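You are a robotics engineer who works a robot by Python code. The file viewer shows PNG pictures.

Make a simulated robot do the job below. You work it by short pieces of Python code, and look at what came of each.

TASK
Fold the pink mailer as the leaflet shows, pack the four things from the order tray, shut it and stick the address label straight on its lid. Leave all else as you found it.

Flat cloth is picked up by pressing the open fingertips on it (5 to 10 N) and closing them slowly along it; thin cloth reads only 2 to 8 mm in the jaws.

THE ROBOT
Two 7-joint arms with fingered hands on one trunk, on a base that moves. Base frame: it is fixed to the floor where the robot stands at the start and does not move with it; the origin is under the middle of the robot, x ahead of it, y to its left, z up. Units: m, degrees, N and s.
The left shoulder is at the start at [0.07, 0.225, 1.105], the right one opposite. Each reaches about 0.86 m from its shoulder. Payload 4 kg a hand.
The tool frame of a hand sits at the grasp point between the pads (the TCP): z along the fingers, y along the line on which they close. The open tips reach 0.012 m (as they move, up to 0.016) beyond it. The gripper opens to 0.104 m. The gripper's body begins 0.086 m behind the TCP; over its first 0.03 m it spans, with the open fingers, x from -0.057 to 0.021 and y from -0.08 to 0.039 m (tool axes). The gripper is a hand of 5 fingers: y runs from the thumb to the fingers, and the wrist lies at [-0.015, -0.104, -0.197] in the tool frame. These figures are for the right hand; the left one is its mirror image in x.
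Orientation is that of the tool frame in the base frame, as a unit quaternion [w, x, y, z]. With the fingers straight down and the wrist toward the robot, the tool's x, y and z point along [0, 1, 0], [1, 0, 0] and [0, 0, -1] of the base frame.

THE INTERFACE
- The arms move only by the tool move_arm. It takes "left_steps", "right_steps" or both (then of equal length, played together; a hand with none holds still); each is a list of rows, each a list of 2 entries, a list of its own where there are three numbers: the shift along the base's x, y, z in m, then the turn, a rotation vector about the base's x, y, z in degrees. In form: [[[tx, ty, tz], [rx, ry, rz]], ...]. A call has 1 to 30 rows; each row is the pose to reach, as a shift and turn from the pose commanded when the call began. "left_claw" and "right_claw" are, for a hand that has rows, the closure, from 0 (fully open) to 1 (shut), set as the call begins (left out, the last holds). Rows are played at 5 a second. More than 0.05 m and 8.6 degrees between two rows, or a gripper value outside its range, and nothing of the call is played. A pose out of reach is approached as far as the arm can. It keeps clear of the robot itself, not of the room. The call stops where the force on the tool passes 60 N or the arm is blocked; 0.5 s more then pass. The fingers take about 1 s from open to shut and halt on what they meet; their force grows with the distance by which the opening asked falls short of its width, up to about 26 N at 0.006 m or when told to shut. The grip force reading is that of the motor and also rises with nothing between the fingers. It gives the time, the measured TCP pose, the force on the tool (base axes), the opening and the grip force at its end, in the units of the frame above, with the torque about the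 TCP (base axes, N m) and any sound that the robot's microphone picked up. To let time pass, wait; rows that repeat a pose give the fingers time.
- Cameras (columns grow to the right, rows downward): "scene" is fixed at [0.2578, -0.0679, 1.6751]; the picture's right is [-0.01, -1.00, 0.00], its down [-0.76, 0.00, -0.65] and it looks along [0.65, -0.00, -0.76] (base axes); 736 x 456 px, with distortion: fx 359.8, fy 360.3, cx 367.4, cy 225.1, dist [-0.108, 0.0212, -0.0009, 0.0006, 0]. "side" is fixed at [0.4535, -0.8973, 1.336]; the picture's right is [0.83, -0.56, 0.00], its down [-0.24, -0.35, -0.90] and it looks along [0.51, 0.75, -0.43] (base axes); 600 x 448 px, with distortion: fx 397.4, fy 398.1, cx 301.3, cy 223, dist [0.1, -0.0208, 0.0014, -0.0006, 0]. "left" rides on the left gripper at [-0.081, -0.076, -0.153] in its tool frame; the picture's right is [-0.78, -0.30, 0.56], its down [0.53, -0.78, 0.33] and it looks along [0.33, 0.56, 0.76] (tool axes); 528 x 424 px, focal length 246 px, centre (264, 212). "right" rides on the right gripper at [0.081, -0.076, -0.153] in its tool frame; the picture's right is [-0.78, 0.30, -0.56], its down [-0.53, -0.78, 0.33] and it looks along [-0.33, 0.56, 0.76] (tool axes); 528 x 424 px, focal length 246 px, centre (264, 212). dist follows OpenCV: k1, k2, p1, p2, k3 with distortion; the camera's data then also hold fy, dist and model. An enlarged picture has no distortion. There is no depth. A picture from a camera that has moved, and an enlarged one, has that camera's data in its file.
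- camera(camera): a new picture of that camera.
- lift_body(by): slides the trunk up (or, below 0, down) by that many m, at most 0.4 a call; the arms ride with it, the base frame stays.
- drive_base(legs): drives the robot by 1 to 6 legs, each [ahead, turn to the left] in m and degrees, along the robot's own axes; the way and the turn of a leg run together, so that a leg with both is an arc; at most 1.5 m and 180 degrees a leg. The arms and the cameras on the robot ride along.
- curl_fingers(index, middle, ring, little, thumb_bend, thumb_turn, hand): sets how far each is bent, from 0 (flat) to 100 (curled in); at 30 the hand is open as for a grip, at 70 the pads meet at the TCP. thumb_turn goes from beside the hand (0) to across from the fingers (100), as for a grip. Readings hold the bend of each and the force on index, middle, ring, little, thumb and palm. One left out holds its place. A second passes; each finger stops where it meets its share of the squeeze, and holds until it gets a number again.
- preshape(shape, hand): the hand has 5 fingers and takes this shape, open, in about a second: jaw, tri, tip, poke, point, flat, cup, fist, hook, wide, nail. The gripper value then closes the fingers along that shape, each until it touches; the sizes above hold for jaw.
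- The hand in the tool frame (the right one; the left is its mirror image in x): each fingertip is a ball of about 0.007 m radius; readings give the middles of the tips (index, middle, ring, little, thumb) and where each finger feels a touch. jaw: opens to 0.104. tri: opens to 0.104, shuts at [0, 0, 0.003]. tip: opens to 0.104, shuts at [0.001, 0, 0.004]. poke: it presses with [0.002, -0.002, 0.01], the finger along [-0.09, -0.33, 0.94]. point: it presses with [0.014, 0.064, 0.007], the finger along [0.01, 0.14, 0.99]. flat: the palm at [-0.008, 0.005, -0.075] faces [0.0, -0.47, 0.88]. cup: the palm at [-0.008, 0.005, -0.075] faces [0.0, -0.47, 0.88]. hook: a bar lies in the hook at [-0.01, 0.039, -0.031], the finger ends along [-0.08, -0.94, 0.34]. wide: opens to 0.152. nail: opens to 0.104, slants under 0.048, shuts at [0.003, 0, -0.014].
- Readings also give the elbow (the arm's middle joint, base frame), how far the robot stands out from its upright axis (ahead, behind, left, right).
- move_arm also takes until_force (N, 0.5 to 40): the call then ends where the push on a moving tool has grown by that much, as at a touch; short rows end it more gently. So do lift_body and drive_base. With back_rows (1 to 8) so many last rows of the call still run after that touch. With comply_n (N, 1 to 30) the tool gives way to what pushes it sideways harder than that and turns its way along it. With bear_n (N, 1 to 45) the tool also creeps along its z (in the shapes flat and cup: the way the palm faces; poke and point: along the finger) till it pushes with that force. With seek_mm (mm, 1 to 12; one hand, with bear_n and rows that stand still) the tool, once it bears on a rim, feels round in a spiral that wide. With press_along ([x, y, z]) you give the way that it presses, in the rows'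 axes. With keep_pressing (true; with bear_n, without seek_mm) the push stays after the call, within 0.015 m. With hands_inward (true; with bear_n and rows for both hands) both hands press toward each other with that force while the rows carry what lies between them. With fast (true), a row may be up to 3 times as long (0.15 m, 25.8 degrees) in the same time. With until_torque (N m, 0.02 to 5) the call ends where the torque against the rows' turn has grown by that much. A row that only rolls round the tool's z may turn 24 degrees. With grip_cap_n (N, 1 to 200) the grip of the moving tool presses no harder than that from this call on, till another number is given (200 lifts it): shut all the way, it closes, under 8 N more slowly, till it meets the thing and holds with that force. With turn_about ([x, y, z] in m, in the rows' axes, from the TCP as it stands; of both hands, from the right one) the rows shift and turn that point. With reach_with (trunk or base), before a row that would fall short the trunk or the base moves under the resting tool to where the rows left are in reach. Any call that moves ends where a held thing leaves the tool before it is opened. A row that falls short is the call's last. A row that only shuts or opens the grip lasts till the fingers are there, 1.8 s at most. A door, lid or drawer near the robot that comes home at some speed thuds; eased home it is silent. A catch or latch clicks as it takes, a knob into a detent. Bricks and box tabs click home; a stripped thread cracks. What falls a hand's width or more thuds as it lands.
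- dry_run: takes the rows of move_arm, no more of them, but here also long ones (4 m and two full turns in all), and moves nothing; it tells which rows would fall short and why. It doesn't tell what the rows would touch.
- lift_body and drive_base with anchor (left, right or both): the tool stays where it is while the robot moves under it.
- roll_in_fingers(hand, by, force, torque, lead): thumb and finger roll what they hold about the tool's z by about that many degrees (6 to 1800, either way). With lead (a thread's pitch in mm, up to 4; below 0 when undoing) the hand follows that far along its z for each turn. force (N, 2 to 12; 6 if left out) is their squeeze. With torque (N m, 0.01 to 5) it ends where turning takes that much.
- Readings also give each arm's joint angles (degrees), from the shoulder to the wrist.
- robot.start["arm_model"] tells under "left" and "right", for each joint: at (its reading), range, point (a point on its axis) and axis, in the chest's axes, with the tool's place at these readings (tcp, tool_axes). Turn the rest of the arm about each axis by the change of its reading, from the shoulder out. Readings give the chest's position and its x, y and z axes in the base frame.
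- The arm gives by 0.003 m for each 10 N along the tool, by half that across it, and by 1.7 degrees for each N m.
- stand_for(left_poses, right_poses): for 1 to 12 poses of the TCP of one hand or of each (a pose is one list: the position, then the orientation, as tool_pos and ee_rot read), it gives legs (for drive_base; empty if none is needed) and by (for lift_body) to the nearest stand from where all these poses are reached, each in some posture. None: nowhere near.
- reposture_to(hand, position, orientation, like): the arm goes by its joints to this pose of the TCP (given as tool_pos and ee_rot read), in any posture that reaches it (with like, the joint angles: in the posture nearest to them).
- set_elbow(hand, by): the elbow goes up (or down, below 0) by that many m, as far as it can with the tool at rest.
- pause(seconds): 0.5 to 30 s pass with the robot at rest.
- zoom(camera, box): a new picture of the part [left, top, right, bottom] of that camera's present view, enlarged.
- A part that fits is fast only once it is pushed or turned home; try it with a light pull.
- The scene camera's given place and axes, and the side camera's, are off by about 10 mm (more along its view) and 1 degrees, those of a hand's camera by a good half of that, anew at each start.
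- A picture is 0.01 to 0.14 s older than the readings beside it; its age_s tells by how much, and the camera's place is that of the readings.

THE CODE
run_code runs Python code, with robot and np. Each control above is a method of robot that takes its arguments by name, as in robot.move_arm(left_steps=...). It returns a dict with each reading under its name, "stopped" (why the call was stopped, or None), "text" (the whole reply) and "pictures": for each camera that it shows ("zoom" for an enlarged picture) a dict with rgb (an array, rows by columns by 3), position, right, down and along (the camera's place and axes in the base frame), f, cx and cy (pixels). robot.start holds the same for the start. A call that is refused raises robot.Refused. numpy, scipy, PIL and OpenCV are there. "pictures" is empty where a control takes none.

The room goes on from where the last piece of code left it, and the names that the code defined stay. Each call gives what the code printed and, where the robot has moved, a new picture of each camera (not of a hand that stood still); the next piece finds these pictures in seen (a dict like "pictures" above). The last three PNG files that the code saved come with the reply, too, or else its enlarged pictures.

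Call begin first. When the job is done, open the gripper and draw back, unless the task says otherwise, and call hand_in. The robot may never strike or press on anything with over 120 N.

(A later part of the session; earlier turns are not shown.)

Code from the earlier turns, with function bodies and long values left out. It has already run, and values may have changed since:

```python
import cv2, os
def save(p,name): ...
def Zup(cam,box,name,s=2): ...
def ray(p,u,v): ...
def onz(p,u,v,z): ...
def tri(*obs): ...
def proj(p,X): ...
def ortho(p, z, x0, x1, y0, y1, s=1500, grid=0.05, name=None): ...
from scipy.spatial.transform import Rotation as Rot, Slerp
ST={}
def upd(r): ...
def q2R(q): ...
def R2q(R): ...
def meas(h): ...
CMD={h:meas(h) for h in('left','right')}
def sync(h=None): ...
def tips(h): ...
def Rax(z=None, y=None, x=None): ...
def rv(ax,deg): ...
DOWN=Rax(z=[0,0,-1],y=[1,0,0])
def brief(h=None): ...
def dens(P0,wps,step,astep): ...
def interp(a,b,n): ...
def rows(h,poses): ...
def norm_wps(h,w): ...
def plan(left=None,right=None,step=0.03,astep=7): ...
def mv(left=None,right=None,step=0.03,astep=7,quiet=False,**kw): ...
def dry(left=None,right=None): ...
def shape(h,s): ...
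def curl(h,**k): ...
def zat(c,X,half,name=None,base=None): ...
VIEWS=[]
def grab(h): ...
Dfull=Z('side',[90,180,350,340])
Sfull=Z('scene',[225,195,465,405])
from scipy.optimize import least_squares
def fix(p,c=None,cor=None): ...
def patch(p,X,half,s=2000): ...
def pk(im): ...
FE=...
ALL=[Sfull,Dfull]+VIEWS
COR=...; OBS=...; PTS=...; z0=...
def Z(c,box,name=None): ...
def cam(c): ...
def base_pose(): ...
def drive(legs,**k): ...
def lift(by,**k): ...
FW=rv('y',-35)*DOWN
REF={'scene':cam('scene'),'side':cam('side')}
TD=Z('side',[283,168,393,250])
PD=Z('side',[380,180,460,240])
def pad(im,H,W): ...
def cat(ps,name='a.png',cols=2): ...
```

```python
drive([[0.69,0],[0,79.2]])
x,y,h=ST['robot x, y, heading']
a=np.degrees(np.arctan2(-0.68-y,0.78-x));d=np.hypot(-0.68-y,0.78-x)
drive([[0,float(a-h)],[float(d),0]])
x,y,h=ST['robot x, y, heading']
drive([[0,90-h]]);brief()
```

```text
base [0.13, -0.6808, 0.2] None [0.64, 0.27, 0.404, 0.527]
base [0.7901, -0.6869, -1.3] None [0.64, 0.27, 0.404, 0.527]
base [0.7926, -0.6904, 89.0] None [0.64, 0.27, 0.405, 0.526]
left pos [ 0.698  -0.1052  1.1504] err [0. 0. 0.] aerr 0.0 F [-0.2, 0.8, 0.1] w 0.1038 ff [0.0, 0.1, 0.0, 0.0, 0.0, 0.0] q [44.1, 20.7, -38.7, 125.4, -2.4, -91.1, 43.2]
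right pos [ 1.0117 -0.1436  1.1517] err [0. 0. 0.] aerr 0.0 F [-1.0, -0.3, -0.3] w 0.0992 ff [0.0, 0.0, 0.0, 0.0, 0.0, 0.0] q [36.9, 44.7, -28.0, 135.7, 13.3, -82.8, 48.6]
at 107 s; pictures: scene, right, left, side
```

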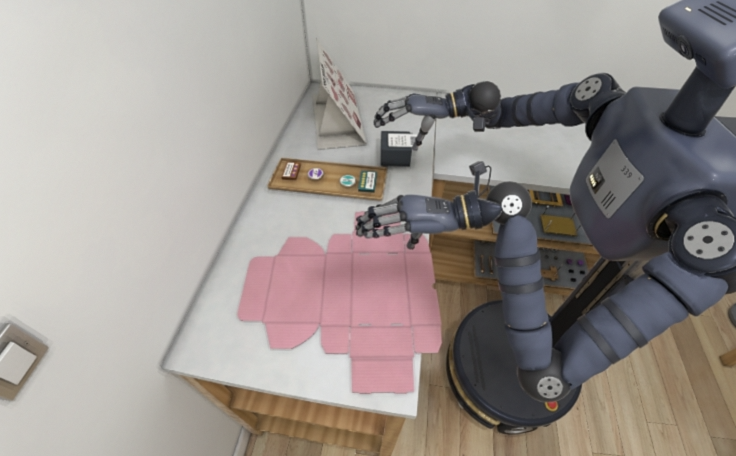

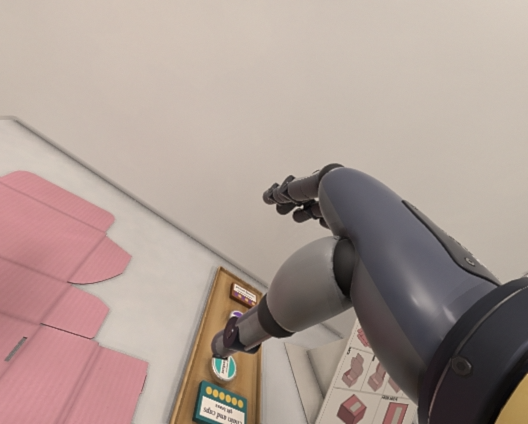

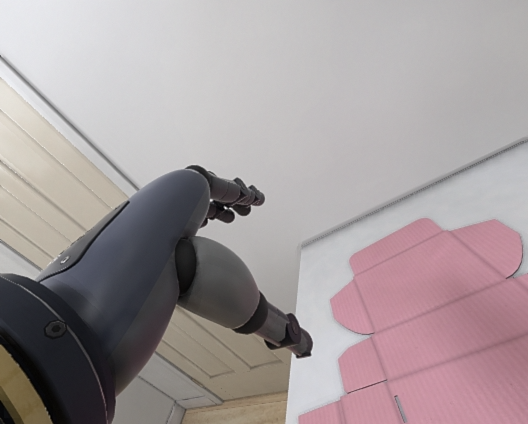

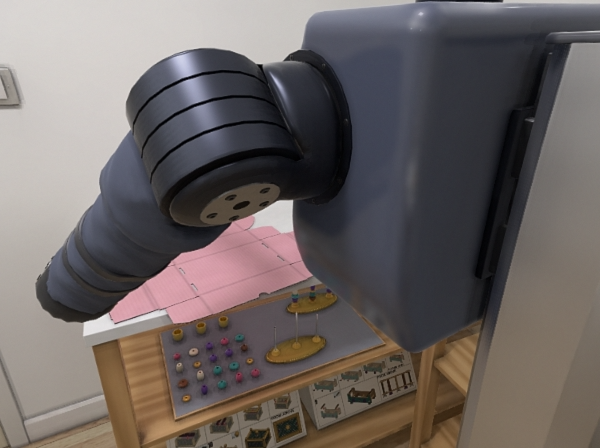

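```python
A_,B_,H_=0.1165,0.077,0.0775
ANG=['F','B','Lid','Tuck','DL','DR','eFL','eFR','eBL','eBR','SL','SR','rL','rR','IL','IR']
BOX=dict(x=0.7825,y=-0.1035,z=0.821,yaw=0.,roll=0.,pitch=0.,**{a:0. for a in ANG})
def T_(R=None,p=(0,0,0)):
    T=np.eye(4);T[:3,3]=p
    if R is not None:T[:3,:3]=R.as_matrix()
    return T
def frames(b):
    # each panel frame: local y runs out from the hinge, local z = inside face, x along hinge
    T0=T_(rv('z',b['yaw'])*rv('x',b['roll'])*rv('y',b['pitch']),(b['x'],b['y'],b['z']))
    def ch(T,p,d,a): return T@T_(rv('z',d),p)@T_(rv('x',a))
    f={'base':T0}
    f['F']=ch(T0,(0,-B_,0),180,b['F']);f['B']=ch(T0,(0,B_,0),0,b['B'])
    f['Lid']=ch(f['B'],(0,H_,0),0,b['Lid']);f['Tuck']=ch(f['Lid'],(0,0.1485,0),0,b['Tuck'])
    f['DL']=ch(f['Lid'],(-0.1075,0,0),90,b['DL']);f['DR']=ch(f['Lid'],(0.1075,0,0),-90,b['DR'])
    f['eBL']=ch(f['B'],(-0.115,0,0),90,b['eBL']);f['eBR']=ch(f['B'],(0.115,0,0),-90,b['eBR'])
    f['eFR']=ch(f['F'],(-0.115,0,0),90,b['eFR']);f['eFL']=ch(f['F'],(0.115,0,0),-90,b['eFL'])
    for s,g in(('L',-1),('R',1)):
        f['S'+s]=ch(T0,(g*A_,0,0),-90*g,b['S'+s]);f['r'+s]=ch(f['S'+s],(0,0.0795,0),0,b['r'+s]);f['I'+s]=ch(f['r'+s],(0,0.006,0),0,b['I'+s])
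    return f
def sym(h): return h+[(-x,y) for x,y in h[::-1]]
def mir(h): return [(-x,y) for x,y in h]
EAR=[(0.0025,0),(0.0025,0.068),(0.0055,0.072),(0.059,0.072),(0.0715,0.05),(0.076,0)]
DUST=[(0.0025,0),(0.01,0.0205),(0.0215,0.038),(0.044,0.0555),(0.0665,0.0685),(0.119,0.0685),(0.143,0)]
POLY={'base':[(A_,-B_),(A_,B_),(-A_,B_),(-A_,-B_)],'F':sym([(0.115,0),(0.115,H_),(0.0105,H_),(0.0075,H_-0.0075),(0.001,H_-0.0105)]),'B':sym([(0.115,0),(0.115,H_)]),
'Lid':sym([(0.1075,0),(0.1075,0.1485)]),'Tuck':sym([(0.101,0),(0.101,0.055),(0.096,0.068),(0.083,0.073)]),'DL':DUST,'DR':mir(DUST),'eBL':EAR,'eBR':mir(EAR),'eFR':EAR,'eFL':mir(EAR)}
for s in'LR':
    POLY['S'+s]=sym([(0.077,0),(0.077,0.0795)]);POLY['r'+s]=sym([(0.0735,0),(0.0735,0.006)]);POLY['I'+s]=sym([(0.0735,0),(0.0707,0.0765)])
def P3(b,n,xy,f=None):
    T=(f or frames(b))[n];xy=np.atleast_2d(np.array(xy,float))
    if xy.shape[1]==2: xy=np.c_[xy,np.zeros(len(xy))]
    o=xy@T[:3,:3].T+T[:3,3];return o
def BP(u,v,w=0,b=None): return P3(b or BOX,'base',[u,v,w])[0]
def over(p,b=None,s=1.0,panels=None,pts=None):
    b=b or BOX;im=np.ascontiguousarray(cv2.resize(p['rgb'],None,fx=s,fy=s,interpolation=cv2.INTER_CUBIC));f=frames(b)
    for n,pl in POLY.items():
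        if panels and n not in panels: continue
        X=P3(b,n,pl,f);X=np.concatenate([np.linspace(X[i],X[(i+1)%len(X)],5) for i in range(len(X))])
        if ((X-p['position'])@p['along']).min()<0.02: continue
        uv=(proj(p,X)+.5)*s-.5
        cv2.polylines(im,[np.round(np.clip(uv,-3e3,3e3)*16).astype(np.int32)],True,(0,0,255) if n[0] in'FBLbS' else(0,150,0),1,cv2.LINE_AA,4)
    if pts is not None:
        for uv in (proj(p,pts)+.5)*s-.5: cv2.circle(im,tuple(int(x) for x in uv),3,(255,255,0),1)
    return im
lift(0.06)
cat([over(cam('left')),over(cam('right')),over(zat('scene',BP(0,0.1),0.45)),over(zat('side',BP(0,0.0),0.35))],'a.png')
def toolplane(p,h,x=0,s=2000):
    P,R=meas(h);ys=-0.16+np.arange(int(0.3*s))/s;zs=-0.24+np.arange(int(0.27*s))/s
    Zz,Y=np.meshgrid(zs,ys,indexing='ij');X=P+R.apply(np.stack([np.full(Y.size,x),Y.ravel(),Zz.ravel()],1))
    uv=proj(p,X).astype(np.float32);im=np.ascontiguousarray(cv2.remap(p['rgb'],uv[:,0].reshape(Y.shape),uv[:,1].reshape(Y.shape),cv2.INTER_CUBIC))
    for y in np.arange(-0.15,0.14,0.05):
        for z in np.arange(-0.2,0.03,0.05): cv2.circle(im,(int((y+0.16)*s),int((z+0.24)*s)),2,(255,0,0),-1)
    for t in ST[h+'_fingertips']: cv2.circle(im,(int((t[1]+0.16)*s),int((t[2]+0.24)*s)),14,(0,255,0),1)
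    return im
Pp=np.array([0.66,-0.08,1.12]);xd=np.array(cam('scene')['position'])-(Pp+[0,-0.02,0.05]);xd/=np.linalg.norm(xd)
y=np.array([0,1,0.])-xd*xd[1];y/=np.linalg.norm(y);Rv=Rax(z=np.cross(xd,y),y=y);Rv=rv(xd,0)*Rv
print(Rv.as_matrix(),dry(left=(Pp,Rv)))
```

```text
chest [0.7883, -0.6875, 1.3166] None
[[-0.6143  0.0337 -0.7884]
 [ 0.0548  0.9985 -0.    ]
 [ 0.7872 -0.0432 -0.6152]] every row is in reach
left fingertips at the last pose, as now bent (base frame): [[0.663, -0.022, 1.112], [0.651, -0.02, 1.124], [0.644, -0.018, 1.14], [0.65, -0.02, 1.164], [0.656, -0.138, 1.122]]
at 109 s; pictures: scene, right, left, side, a.png
```

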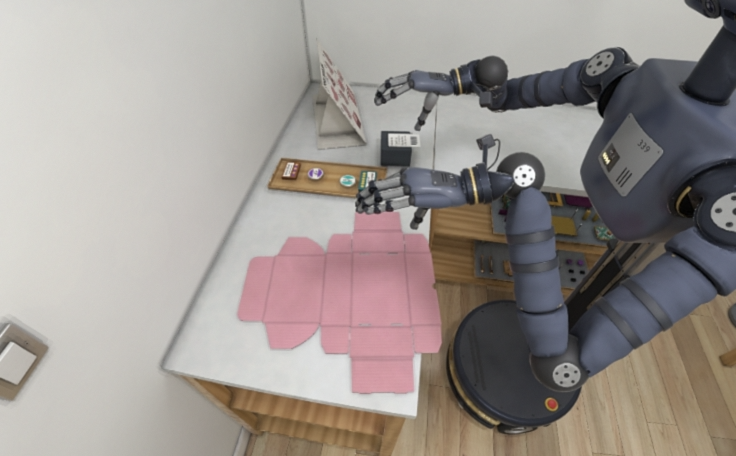

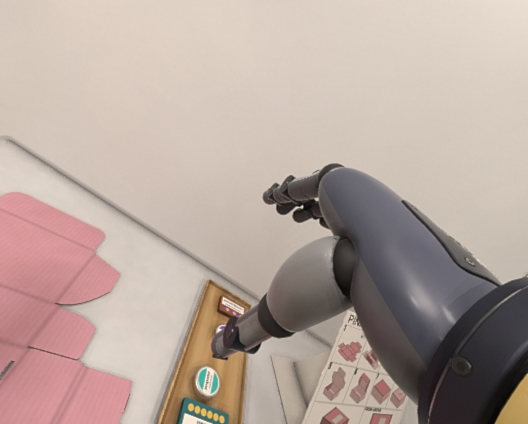

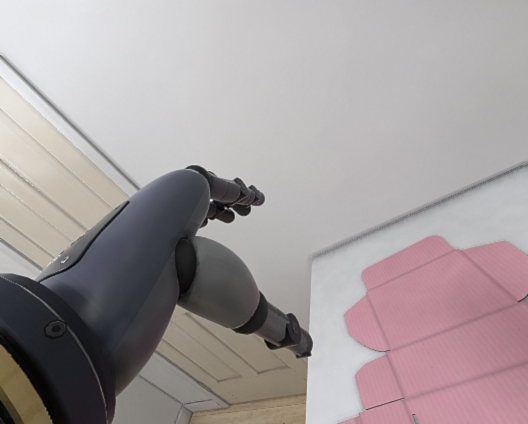

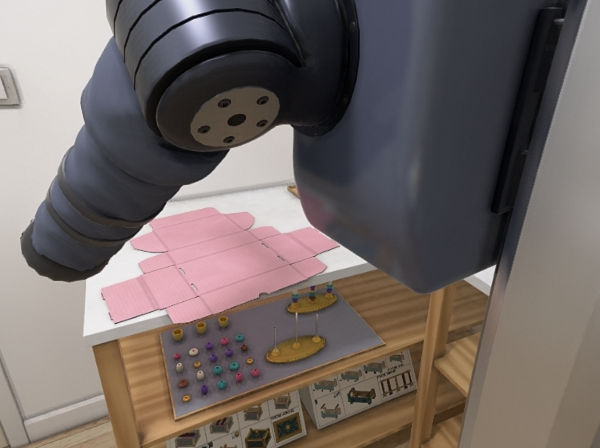

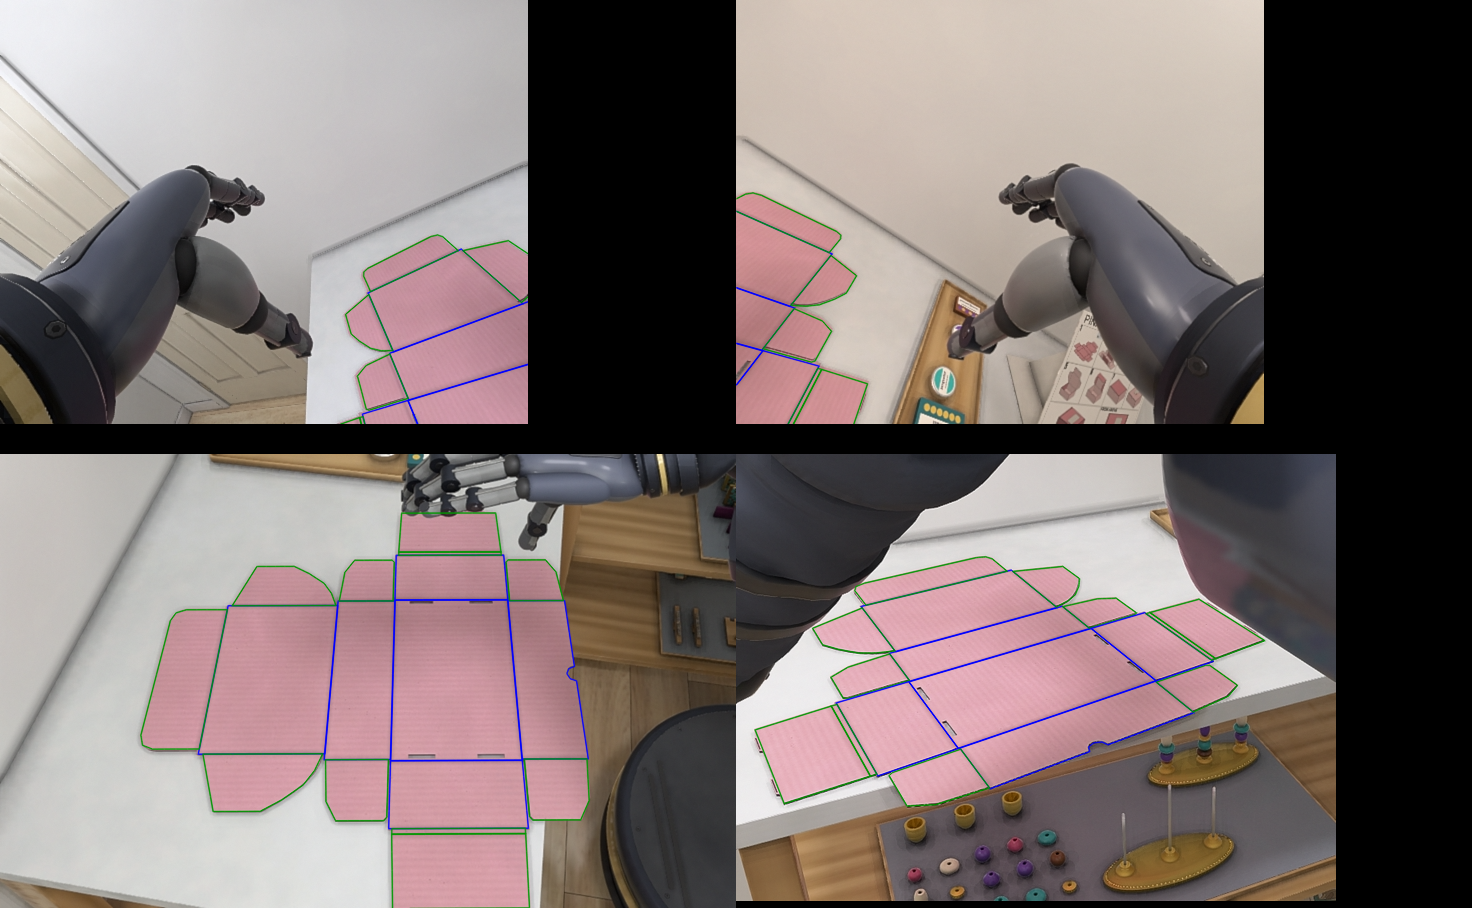

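```python
D90=rv('z',90)*DOWN
def ori(yaw=90,pitch=0,roll=0):
    # yaw: heading of tool y; pitch>0 lifts the fingers (tool z tips toward tool y's heading); roll about the heading
    return rv('z',yaw)*rv('x',roll)*rv('y',-pitch)*DOWN
mv(left=([0.50,-0.25,1.02],ori(80,0)),quiet=True)
Pp=np.array([0.88,-0.05,1.12]);xd=np.array(REF['scene']['position'])-(Pp+[0,-0.02,0.05]);xd/=np.linalg.norm(xd)
y=np.array([0,1,0.])-xd*xd[1];y/=np.linalg.norm(y);Rv=Rax(z=np.cross(xd,y),y=y)
mv(right=(Pp,Rv))
ims=[];HT={}
def snap(n):
    upd(robot.pause(seconds=1));P,R=meas('right');p=zat('scene',P+R.apply([0,-0.02,-0.09]),0.26,base=REF['scene']);im=toolplane(p,'right');cv2.putText(im,n,(10,30),0,1,(255,0,0),2);ims.append(im);HT[n]=ST['right_fingertips'];print(n,HT[n])
shape('right','jaw');snap('jaw')
mv(right=[(None,None)]*5,right_claw=1,quiet=True);snap('jawshut')
mv(right=[(None,None)]*5,right_claw=0,quiet=True)
shape('right','point');snap('point')
curl('right',index=0);snap('index0')
shape('right','poke');snap('poke')
shape('right','nail');mv(right=[(None,None)]*5,right_claw=0.8,quiet=True);snap('nail.8')
cat(ims,'a.png',3)
```

```text
>> right joints allow a turn about the tool's z of: [130.0, -110.0] | stops so far: 1
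right pos [ 0.8786 -0.0533  1.1214] err [-1.4 -3.3  1.4] aerr 0.2 F [-0.3, 0.2, 0.0] w 0.0992 ff [0.0, 0.1, 0.0, 0.0, 0.0, 0.0] q [44.0, 22.0, -25.6, 93.2, 49.4, -72.0, 44.4]
jaw [[0.0068, 0.0593, 0.0032], [-0.0111, 0.0581, 0.0032], [-0.0281, 0.0588, -0.0001], [-0.043, 0.0573, -0.0192], [0.0, -0.0601, 0.0016]]
jawshut [[0.0069, 0.0032, 0.0041], [-0.0108, 0.002, 0.0027], [-0.027, 0.0024, 0.0001], [-0.0427, 0.0406, -0.012], [-0.0012, -0.0009, 0.0008]]
point [[0.0138, 0.0631, -0.0003], [-0.0105, -0.0072, -0.057], [-0.0247, -0.01, -0.0629], [-0.0361, -0.0098, -0.0665], [0.0176, 0.0311, -0.0272]]
index0 [[0.0122, 0.0961, -0.0237], [-0.0105, -0.0072, -0.057], [-0.0247, -0.01, -0.0629], [-0.0361, -0.0098, -0.0665], [0.0176, 0.0311, -0.0272]]
poke [[0.0028, -0.0002, 0.0035], [-0.0094, -0.0042, -0.0471], [-0.0259, -0.0068, -0.0554], [-0.0368, -0.009, -0.061], [0.0059, -0.0036, -0.0417]]
nail.8 [[0.002, 0.0183, -0.0136], [-0.0094, -0.0042, -0.0471], [-0.0259, -0.0068, -0.0554], [-0.0366, -0.0076, -0.0607], [0.0022, -0.0183, -0.015]]
at 140 s; pictures: scene, right, left, side, a.png
```

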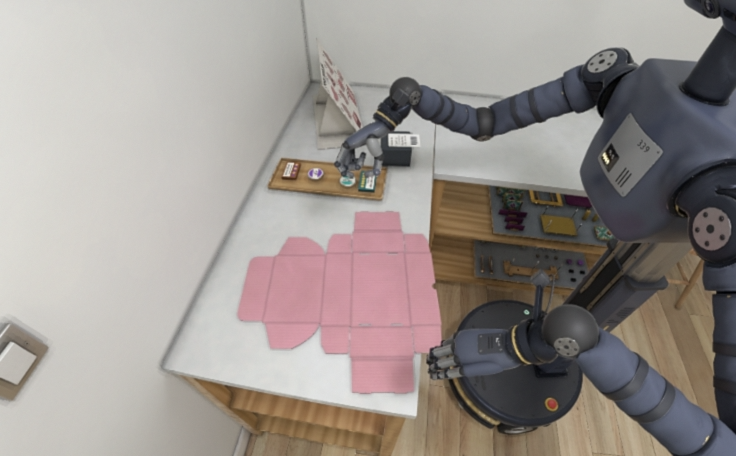

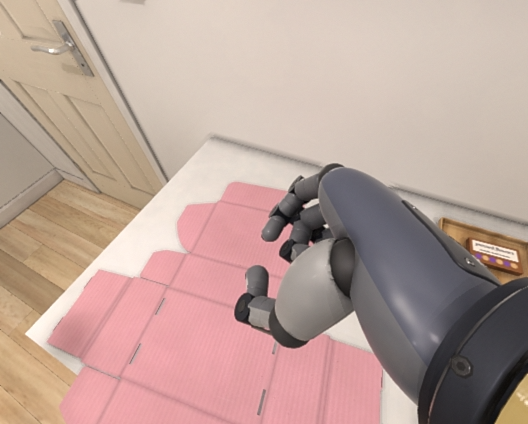

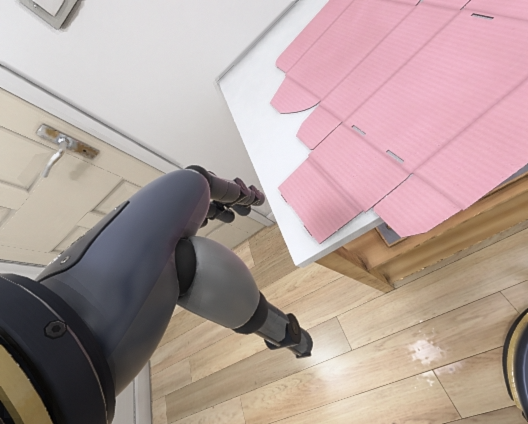

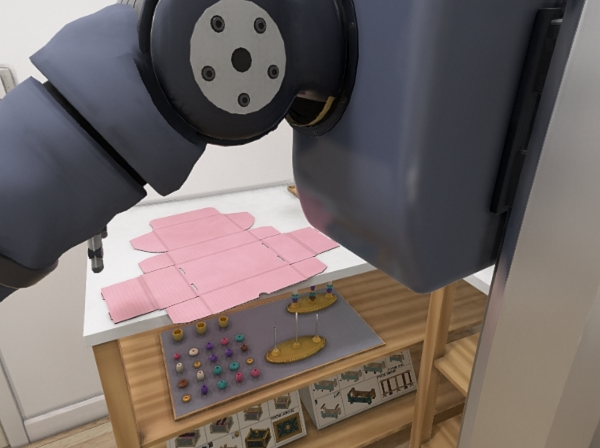

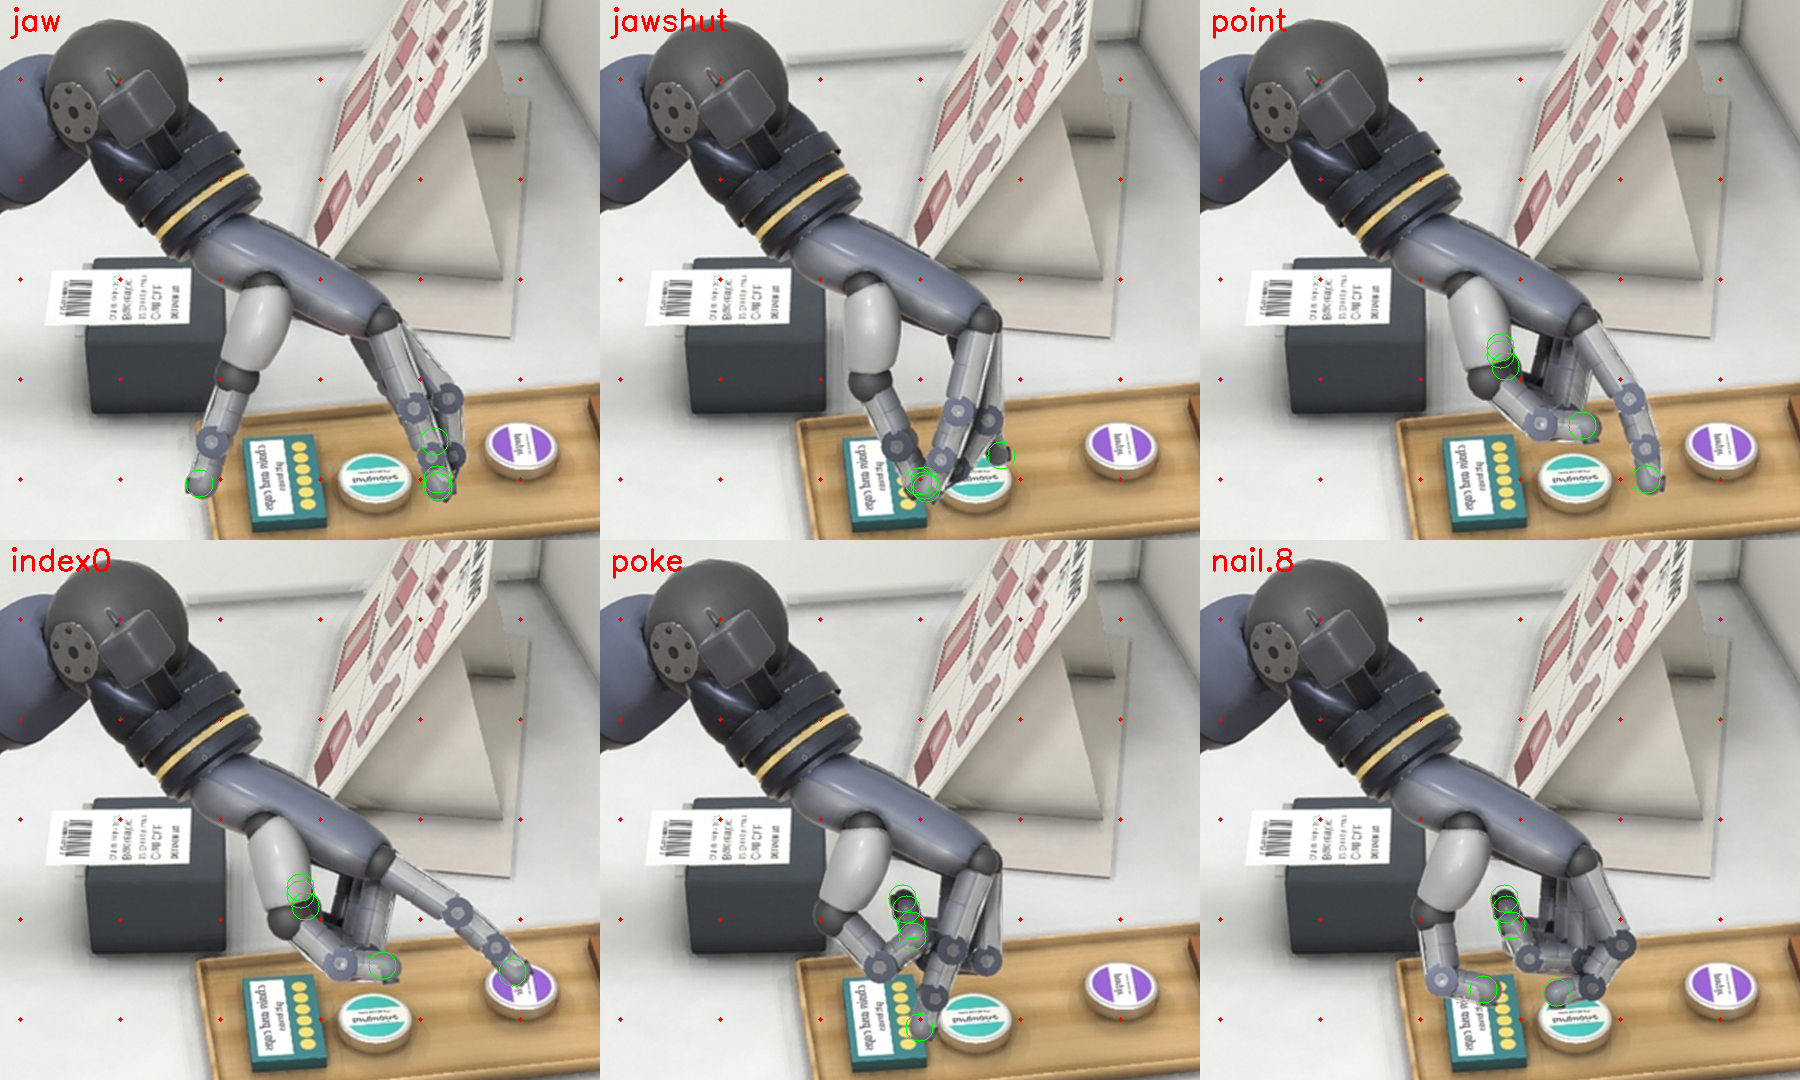

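```python
def caps(a,b,ra,rb=None,n=None):
    a=np.array(a,float);b=np.array(b,float);rb=ra if rb is None else rb
    n=n or max(2,int(np.linalg.norm(b-a)/0.006)+1)
    return [list(a+(b-a)*t)+[ra+(rb-ra)*t] for t in np.linspace(0,1,n)]
MCP=np.array([[0.008,0.031,-0.080],[-0.011,0.034,-0.079],[-0.029,0.029,-0.082],[-0.045,0.02,-0.086]])
def finger(i,tip):
    m=MCP[i];tip=np.array(tip);sc=[1,1.05,1.02,0.85][i];L=np.array([0.046,0.0255,0.0165])*sc
    d=tip[1:]-m[1:];D=np.linalg.norm(d);best=None
    for q in np.radians(np.arange(0,125,1.)):
        a=np.array([0,q,q*1.7]);v=np.array([L@np.cos(a),L@np.sin(a)]);e=abs(np.linalg.norm(v)-D)
        if best is None or e<best[0]: best=(e,a,v)
    _,a,v=best;a=a+np.arctan2(d[1],d[0])-np.arctan2(v[1],v[0])
    J=[m]
    for k in range(2): J.append(np.r_[m[0]+(tip[0]-m[0])*L[:k+1].sum()/L.sum(),J[-1][1:]+L[k]*np.array([np.cos(a[k]),np.sin(a[k])])])
    J.append(tip)
    return caps(J[0],J[1],0.0095,0.009)+caps(J[1],J[2],0.009,0.008)+caps(J[2],J[3],0.008,0.007)
def thumb(tip):
    tip=np.array(tip);b=np.array([0.005,-0.0275,-0.095]);D=np.linalg.norm(tip-b);e=(tip-b)/D
    n=np.array([0,-1.,0.6]);n-=e*(n@e);n/=np.linalg.norm(n);bul=np.sqrt(max(0.052**2-(D/2)**2,0))*0.85
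    j1=b+e*D*0.42+n*bul;j2=b+e*D*0.79+n*bul*0.6
    return caps(b,j1,0.016,0.012)+caps(j1,j2,0.011,0.009)+caps(j2,tip,0.009,0.007)
def handmodel(h,ft=None):
    g=np.array([1 if h=='right' else -1,1,1.]);ft=np.array(ST[h+'_fingertips'])*g if ft is None else np.array(ft) # ft given for the right hand
    S=[];N=[]
    def add(n,s): S.extend(s);N.extend([n]*len(s))
    for i,n in enumerate(['index','middle','ring','little']): add(n,finger(i,ft[i]))
    add('thumb',thumb(ft[4]))
    for x in(0.004,-0.018,-0.04): add('palm',caps([x,-0.05,-0.116],[x,0.018,-0.088],0.019,0.016))
    add('cuff',caps([-0.015,-0.058,-0.138],[-0.015,-0.104,-0.197],0.04,0.038))
    add('camera',caps([0.02,-0.07,-0.155],[0.085,-0.082,-0.162],0.008)+[[0.086,-0.083,-0.163,0.024]])
    S=np.array(S);S[:,:3]*=g;return S,np.array(N)
def polydist(pl,q):
    pl=np.array(pl);a=pl;b=np.roll(pl,-1,0);d=b-a;w=q[:,None,:2]-a
    t=np.clip((w*d).sum(2)/(d*d).sum(1),0,1);e=np.linalg.norm(w-t[...,None]*d,axis=2).min(1)
    c=((a[:,1]>q[:,None,1])!=(b[:,1]>q[:,None,1]))&(q[:,None,0]<a[:,0]+(q[:,None,1]-a[:,1])*d[:,0]/np.where(d[:,1]==0,1e-9,d[:,1]))
    e[c.sum(1)%2==1]=0;return np.hypot(e,q[:,2])
TE=np.array([0.451,-0.177]);TU=np.array([np.cos(np.radians(-9.1)),np.sin(np.radians(-9.1))]);TV=np.array([-TU[1],TU[0]])
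def tabledist(X):
    a=np.stack([-(X[:,:2]-TE)@TU,-(X[:,:2]-TE)@TV,X[:,2]-0.82],1);return np.linalg.norm(np.maximum(a,0),axis=1)+np.minimum(a.max(1),0)
def world(hm,pose): return pose[0]+pose[1].apply(hm[0][:,:3])
def clear(hm,pose,b=None,other=None,lim=0.012):
    b=b or BOX;X=world(hm,pose);r=hm[0][:,3];f=frames(b);out={}
    def rec(n,d):
        i=d.argmin()
        if d[i]<lim: out[n]='%s %.0f'%(hm[1][i],d[i]*1000)
    for n,pl in POLY.items():
        if n[0]=='r':continue
        T=f[n];rec(n,polydist(pl,(X-T[:3,3])@T[:3,:3])-r-0.001)
    rec('table',tabledist(X)-r)
    if other:
        Y=world(*other);d=(np.linalg.norm(X[:,None]-Y[None],axis=2)-other[0][0][:,3]).min(1)-r;rec('hand',d-0.01)
    return out
HT['stick']=HT['index0'];SD=np.array([0,0.756,0.654])
def sori(yaw,down,roll=0):
    # orientation with the straight index pointing along heading yaw, 'down' degrees below level; roll about the finger
    R=ori(yaw,40.9-down);return rv(R.apply(SD),roll)*R
def tiploc(h,ft,i=0): return np.array(ft[i])*np.array([1 if h=='right' else -1,1,1.])
def at(h,X,R,ft=None,i=0):
    t=np.array(ST[h+'_fingertips'][i]) if ft is None else tiploc(h,ft,i)
    return (np.array(X,float)-R.apply(t),R)
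def bw(**k): return dict(BOX,**k)
hmS={h:handmodel(h,HT['stick']) for h in('left','right')};hmJ={h:handmodel(h,HT['jaw']) for h in('left','right')}
RH=(BP(0.02,0.02,0.0115),ori(160))
print(clear(hmJ['right'],RH,bw(F=125)),dry(right=[(RH[0]+[0,0,0.1],RH[1]),RH]))
Rl=sori(70,28);W=[]
for th in [-12,0,15,30,60,90,110,130]:
    b=bw(F=max(th,0));X=P3(bw(F=th),'F',[0.06,0.063,-0.008])[0];w=at('left',X,Rl,HT['stick']);W.append(w)
    print(th,X,clear(hmS['left'],w,b,(hmJ['right'],RH)))
print(dry(left=W))
```

```text
{'base': 'index 0', 'B': 'ring 8', 'table': 'index 2'} every row is in reach
right fingertips at the last pose, as now bent (base frame): [[0.785, -0.079, 0.847], [0.809, -0.076, 0.88], [0.818, -0.062, 0.888], [0.823, -0.051, 0.894], [0.819, -0.091, 0.848]]
-12 [ 0.7225 -0.2405  0.8001] {'F': 'index -7'}
0 [ 0.7225 -0.2435  0.813 ] {'F': 'index -7'}
15 [ 0.7225 -0.2434  0.8296] {'F': 'index -8'}
30 [ 0.7225 -0.2391  0.8456] {'F': 'index -6'}
60 [ 0.7225 -0.2189  0.8716] {'F': 'index 0'}
90 [ 0.7225 -0.1885  0.884 ] {'F': 'index 0'}
110 [ 0.7225 -0.1665  0.8829] {'F': 'index 0'}
130 [ 0.7225 -0.1461  0.8744] {'F': 'index -0'}
every row is in reach
left fingertips at the last pose, as now bent (base frame): [[0.705, -0.173, 0.841], [0.69, -0.166, 0.84], [0.674, -0.16, 0.844], [0.657, -0.161, 0.862], [0.661, -0.278, 0.815]]
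at 140 s; pictures: scene, side
```

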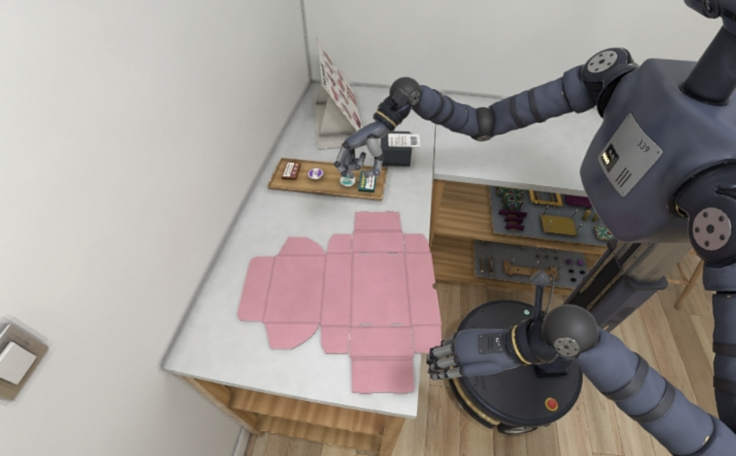

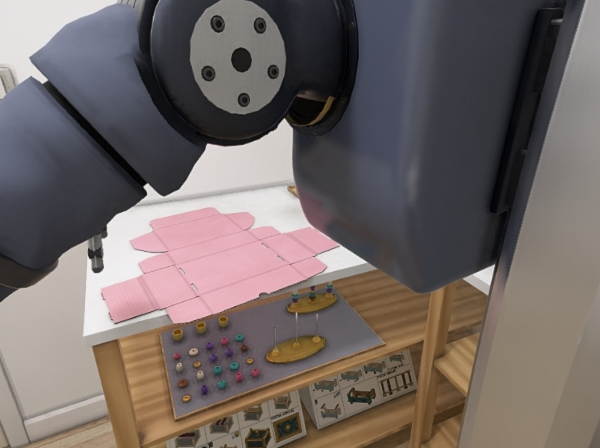

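```python
def stick(h):
    shape(h,'point');curl(h,index=0);upd(robot.pause(seconds=0.5))
shape('right','jaw');mv(right=[(None,None)]*3,right_claw=0,quiet=True)
stick('left')
RH=(BP(0.02,0.012,0.0115),ori(160))
mv(right=[(RH[0]+[0,0,0.12],RH[1]),(RH[0]+[0,0,0.012],None)],left=[at('left',[0.70,-0.31,0.92],Rl),at('left',[0.7225,-0.29,0.79],Rl)])
r=mv(right=(RH[0]-[0,0,0.008],None),step=0.002,until_force=4)
print(tips('right'));print(r['text'])
```

```text
>> left joints allow a turn about the tool's z of: [100.0, -30.0] | right joints allow a turn about the tool's z of: [100.0, -30.0] | stops so far: 1
left pos [ 0.6801 -0.3675  0.7438] err [-1.2  1.1 -0.3] aerr 0.4 F [-0.2, 0.4, 0.1] w 0.0502 ff [0.1, 0.0, 0.0, 0.0, 0.0, 0.0] q [-26.7, 21.0, -28.8, 105.0, -23.2, -25.6, 34.5]
right pos [ 0.8023 -0.0925  0.8438] err [-0.2 -1.  -0.7] aerr 0.3 F [-0.1, 0.2, -0.2] w 0.1023 ff [0.1, 0.0, 0.0, 0.1, 0.0, 0.1] q [44.4, 8.4, -49.4, 54.4, 64.2, -56.6, -48.7]
   >> right joints allow a turn about the tool's z of: [100.0, -30.0] | stops so far: 1 | stopped in row 9 (right hand): the force on the tool changed by as much as was asked; the commanded pose now lies on the row's line, as far along as the tool got
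STOPPED stopped in row 9 (right hand): the force on the tool changed by as much as was asked; the commanded pose now lies on the row's line, as far along as the tool got
right pos [ 0.8029 -0.0908  0.8346] err [0. 0. 0.] aerr 0.0 F [-0.2, -0.6, 1.2] w 0.1023 ff [0.1, 0.2, 0.0, 0.0, 0.0, 0.0] q [44.0, 7.6, -49.0, 51.9, 64.9, -55.1, -51.1]
[[ 0.7461 -0.0764  0.8331]
 [ 0.7512 -0.06    0.8314]
 [ 0.7561 -0.0434  0.8353]
 [ 0.7641 -0.0311  0.8547]
 [ 0.8592 -0.1114  0.8318]]
time: 151.1
left_tool_pos: [0.6798, -0.3679, 0.7441]
left_ee_rot: [0.018, 0.17, 0.979, 0.108]
left_contact_force: [-0.2, -0.2, 0.2]
left_ft_torque: [-0.01, -0.03, 0.02]
left_width: 0.0502
left_gripper_force: 0.2
left_shape: fingers
left_bend: [0.0, 100.0, 100.0, 100.0, 100.0, 87.0]
left_finger forces: [0.1, 0.1, 0.0, 0.1, 0.0, 0.0]
left_fingertips: [[-0.0118, 0.096, -0.0251], [0.0097, -0.0074, -0.058], [0.025, -0.0098, -0.0626], [0.0371, -0.0093, -0.0669], [-0.0182, 0.0312, -0.0249]]
left_joint angles: [-26.8, 21.0, -28.8, 105.1, -23.2, -25.7, 34.4]
left_elbow: [0.4539, -0.7344, 1.032]
right_tool_pos: [0.8029, -0.0908, 0.8346]
right_ee_rot: [-0.002, -0.573, 0.82, 0.006]
right_contact_force: [-0.2, -0.6, 1.2]
right_ft_torque: [-0.02, 0.0, 0.02]
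right_width: 0.1023
right_gripper_force: 0.0
right_shape: jaw
right_bend: [31.0, 30.0, 30.0, 30.0, 30.0, 97.0]
right_finger forces: [0.1, 0.2, 0.0, 0.0, 0.0, 0.0]
right_fingertips: [[0.006, 0.0583, 0.0022], [-0.0111, 0.0591, 0.004], [-0.0284, 0.0602, 0.0001], [-0.0428, 0.0572, -0.0193], [0.0, -0.06, 0.0021]]
right_joint angles: [44.0, 7.6, -49.0, 51.9, 64.9, -55.1, -51.1]
right_elbow: [1.0479, -0.3825, 1.0883]
right joints allow a turn about the tool's z of: [100.0, -30.0]
trunk travel left (down, up): [-0.811, 0.129]
robot x, y, heading: [0.7926, -0.6904, 89.0]
stands out: [0.666, 0.27, 0.408, 0.335]
chest position: [0.7882, -0.6876, 1.3165]
chest axes: [[0.0173, 0.9999, 0.0001], [-0.9999, 0.0173, 0.0], [0.0, -0.0001, 1.0]]
stops so far: 1
stopped in row 9 (right hand): the force on the tool changed by as much as was asked; the commanded pose now lies on the row's line, as far along as the tool got
at 151 s; pictures: scene, right, left, side
```

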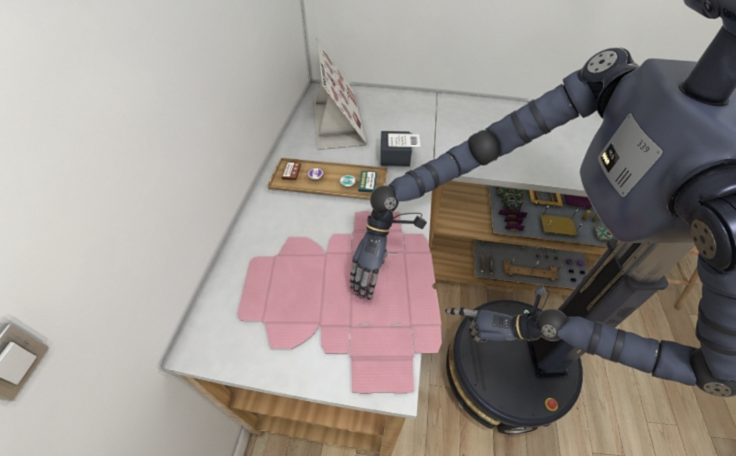

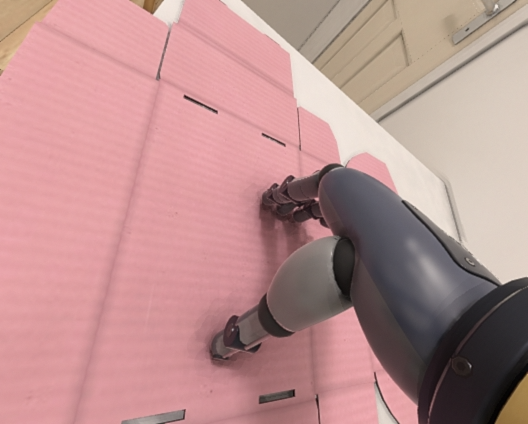

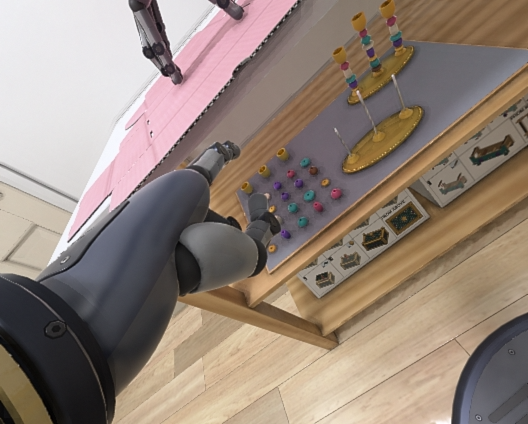

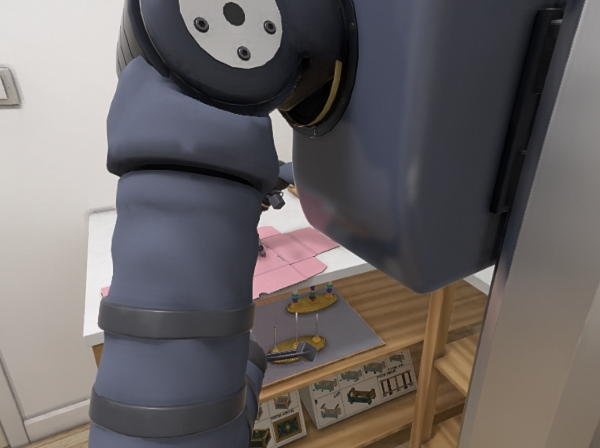

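```python
_mv=mv
def mv(left=None,right=None,step=0.03,astep=7,quiet=False,**kw):
    P=plan(left,right,step,astep);N=len(next(iter(P.values())))
    for i in range(0,N,30):
        a={h+'_steps':rows(h,P[h][i:i+30]) for h in P}
        r=upd(robot.move_arm(**a,**kw))
        for h in P: CMD[h]=P[h][i:i+30][-1]
        extra=[l for l in r['text'].split('\n') if not l.startswith(('time:','left_','right_','trunk travel','robot x','stands out','chest ','stops so far','stopped in')) and 'joints allow a turn' not in l]
        if extra: print('   >>',' | '.join(extra))
        if r['stopped'] or 'bear_n' in kw or 'comply_n' in kw:
            if r['stopped']: print('STOPPED',r['stopped'][:110])
            for h in P: sync(h)
            if r['stopped']: break
    if not quiet:
        for h in P: brief(h)
    return r
def rel(h,d,R=None): return (CMD[h][0]+np.array(d,float),None if R is None else R*CMD[h][1])
def wait(s=0.5): return upd(robot.pause(seconds=s))
def FF(h): return np.array(ST[h+'_contact_force'])
mv(right=rel('right',[0,0,-0.003]));wait();print(FF('right'),FF('left'))
def arcF(th,r=0.063,u=0.06): return at('left',P3(bw(F=th),'F',[u,r,-0.008])[0],Rl)
mv(left=arcF(-16),step=0.015,quiet=True);wait();print(FF('left'))
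for th in [0,15,30,45,55]:
    mv(left=arcF(th),step=0.006,quiet=True);wait();print(th,FF('left'),ST['left_finger forces'][0],FF('right'))
p1=cam('right')
mv(left=[arcF(th) for th in(40,25,10,-5,-16)],step=0.008,quiet=True);wait(1)
p2=cam('right')
cat([over(p1,bw(F=55)),over(p2,bw(F=20)),cam('left'),zat('scene',BP(0,0),0.35)])
```

```text
right pos [ 0.8027 -0.0911  0.8345] err [-0.2 -0.3  2.9] aerr 0.5 F [0.9, 0.4, 3.7] w 0.1023 ff [0.1, 4.2, 0.0, 0.0, 0.0, 0.0] q [44.2, 7.4, -49.1, 51.6, 64.7, -55.3, -50.9]
[0.4 0.2 3. ] [ 0.4 -0.1 -0.3]
[ 0.1 -0.4  0.2]
0 [ 0.  -0.7 -0.2] 0.6 [0.3 1.8 3.8]
15 [-0.6 -1.3 -3.1] 2.6 [-0.6  1.3  7.4]
30 [ 0.  -2.5 -3.7] 3.4 [-1.4  1.5  8. ]
45 [ 1.  -1.2 -2.5] 3.1 [-0.7  1.5  8. ]
55 [ 1.6 -1.9 -3.3] 3.4 [-2.   3.1  6.8]
at 172 s; pictures: scene, right, left, side, a.png
```

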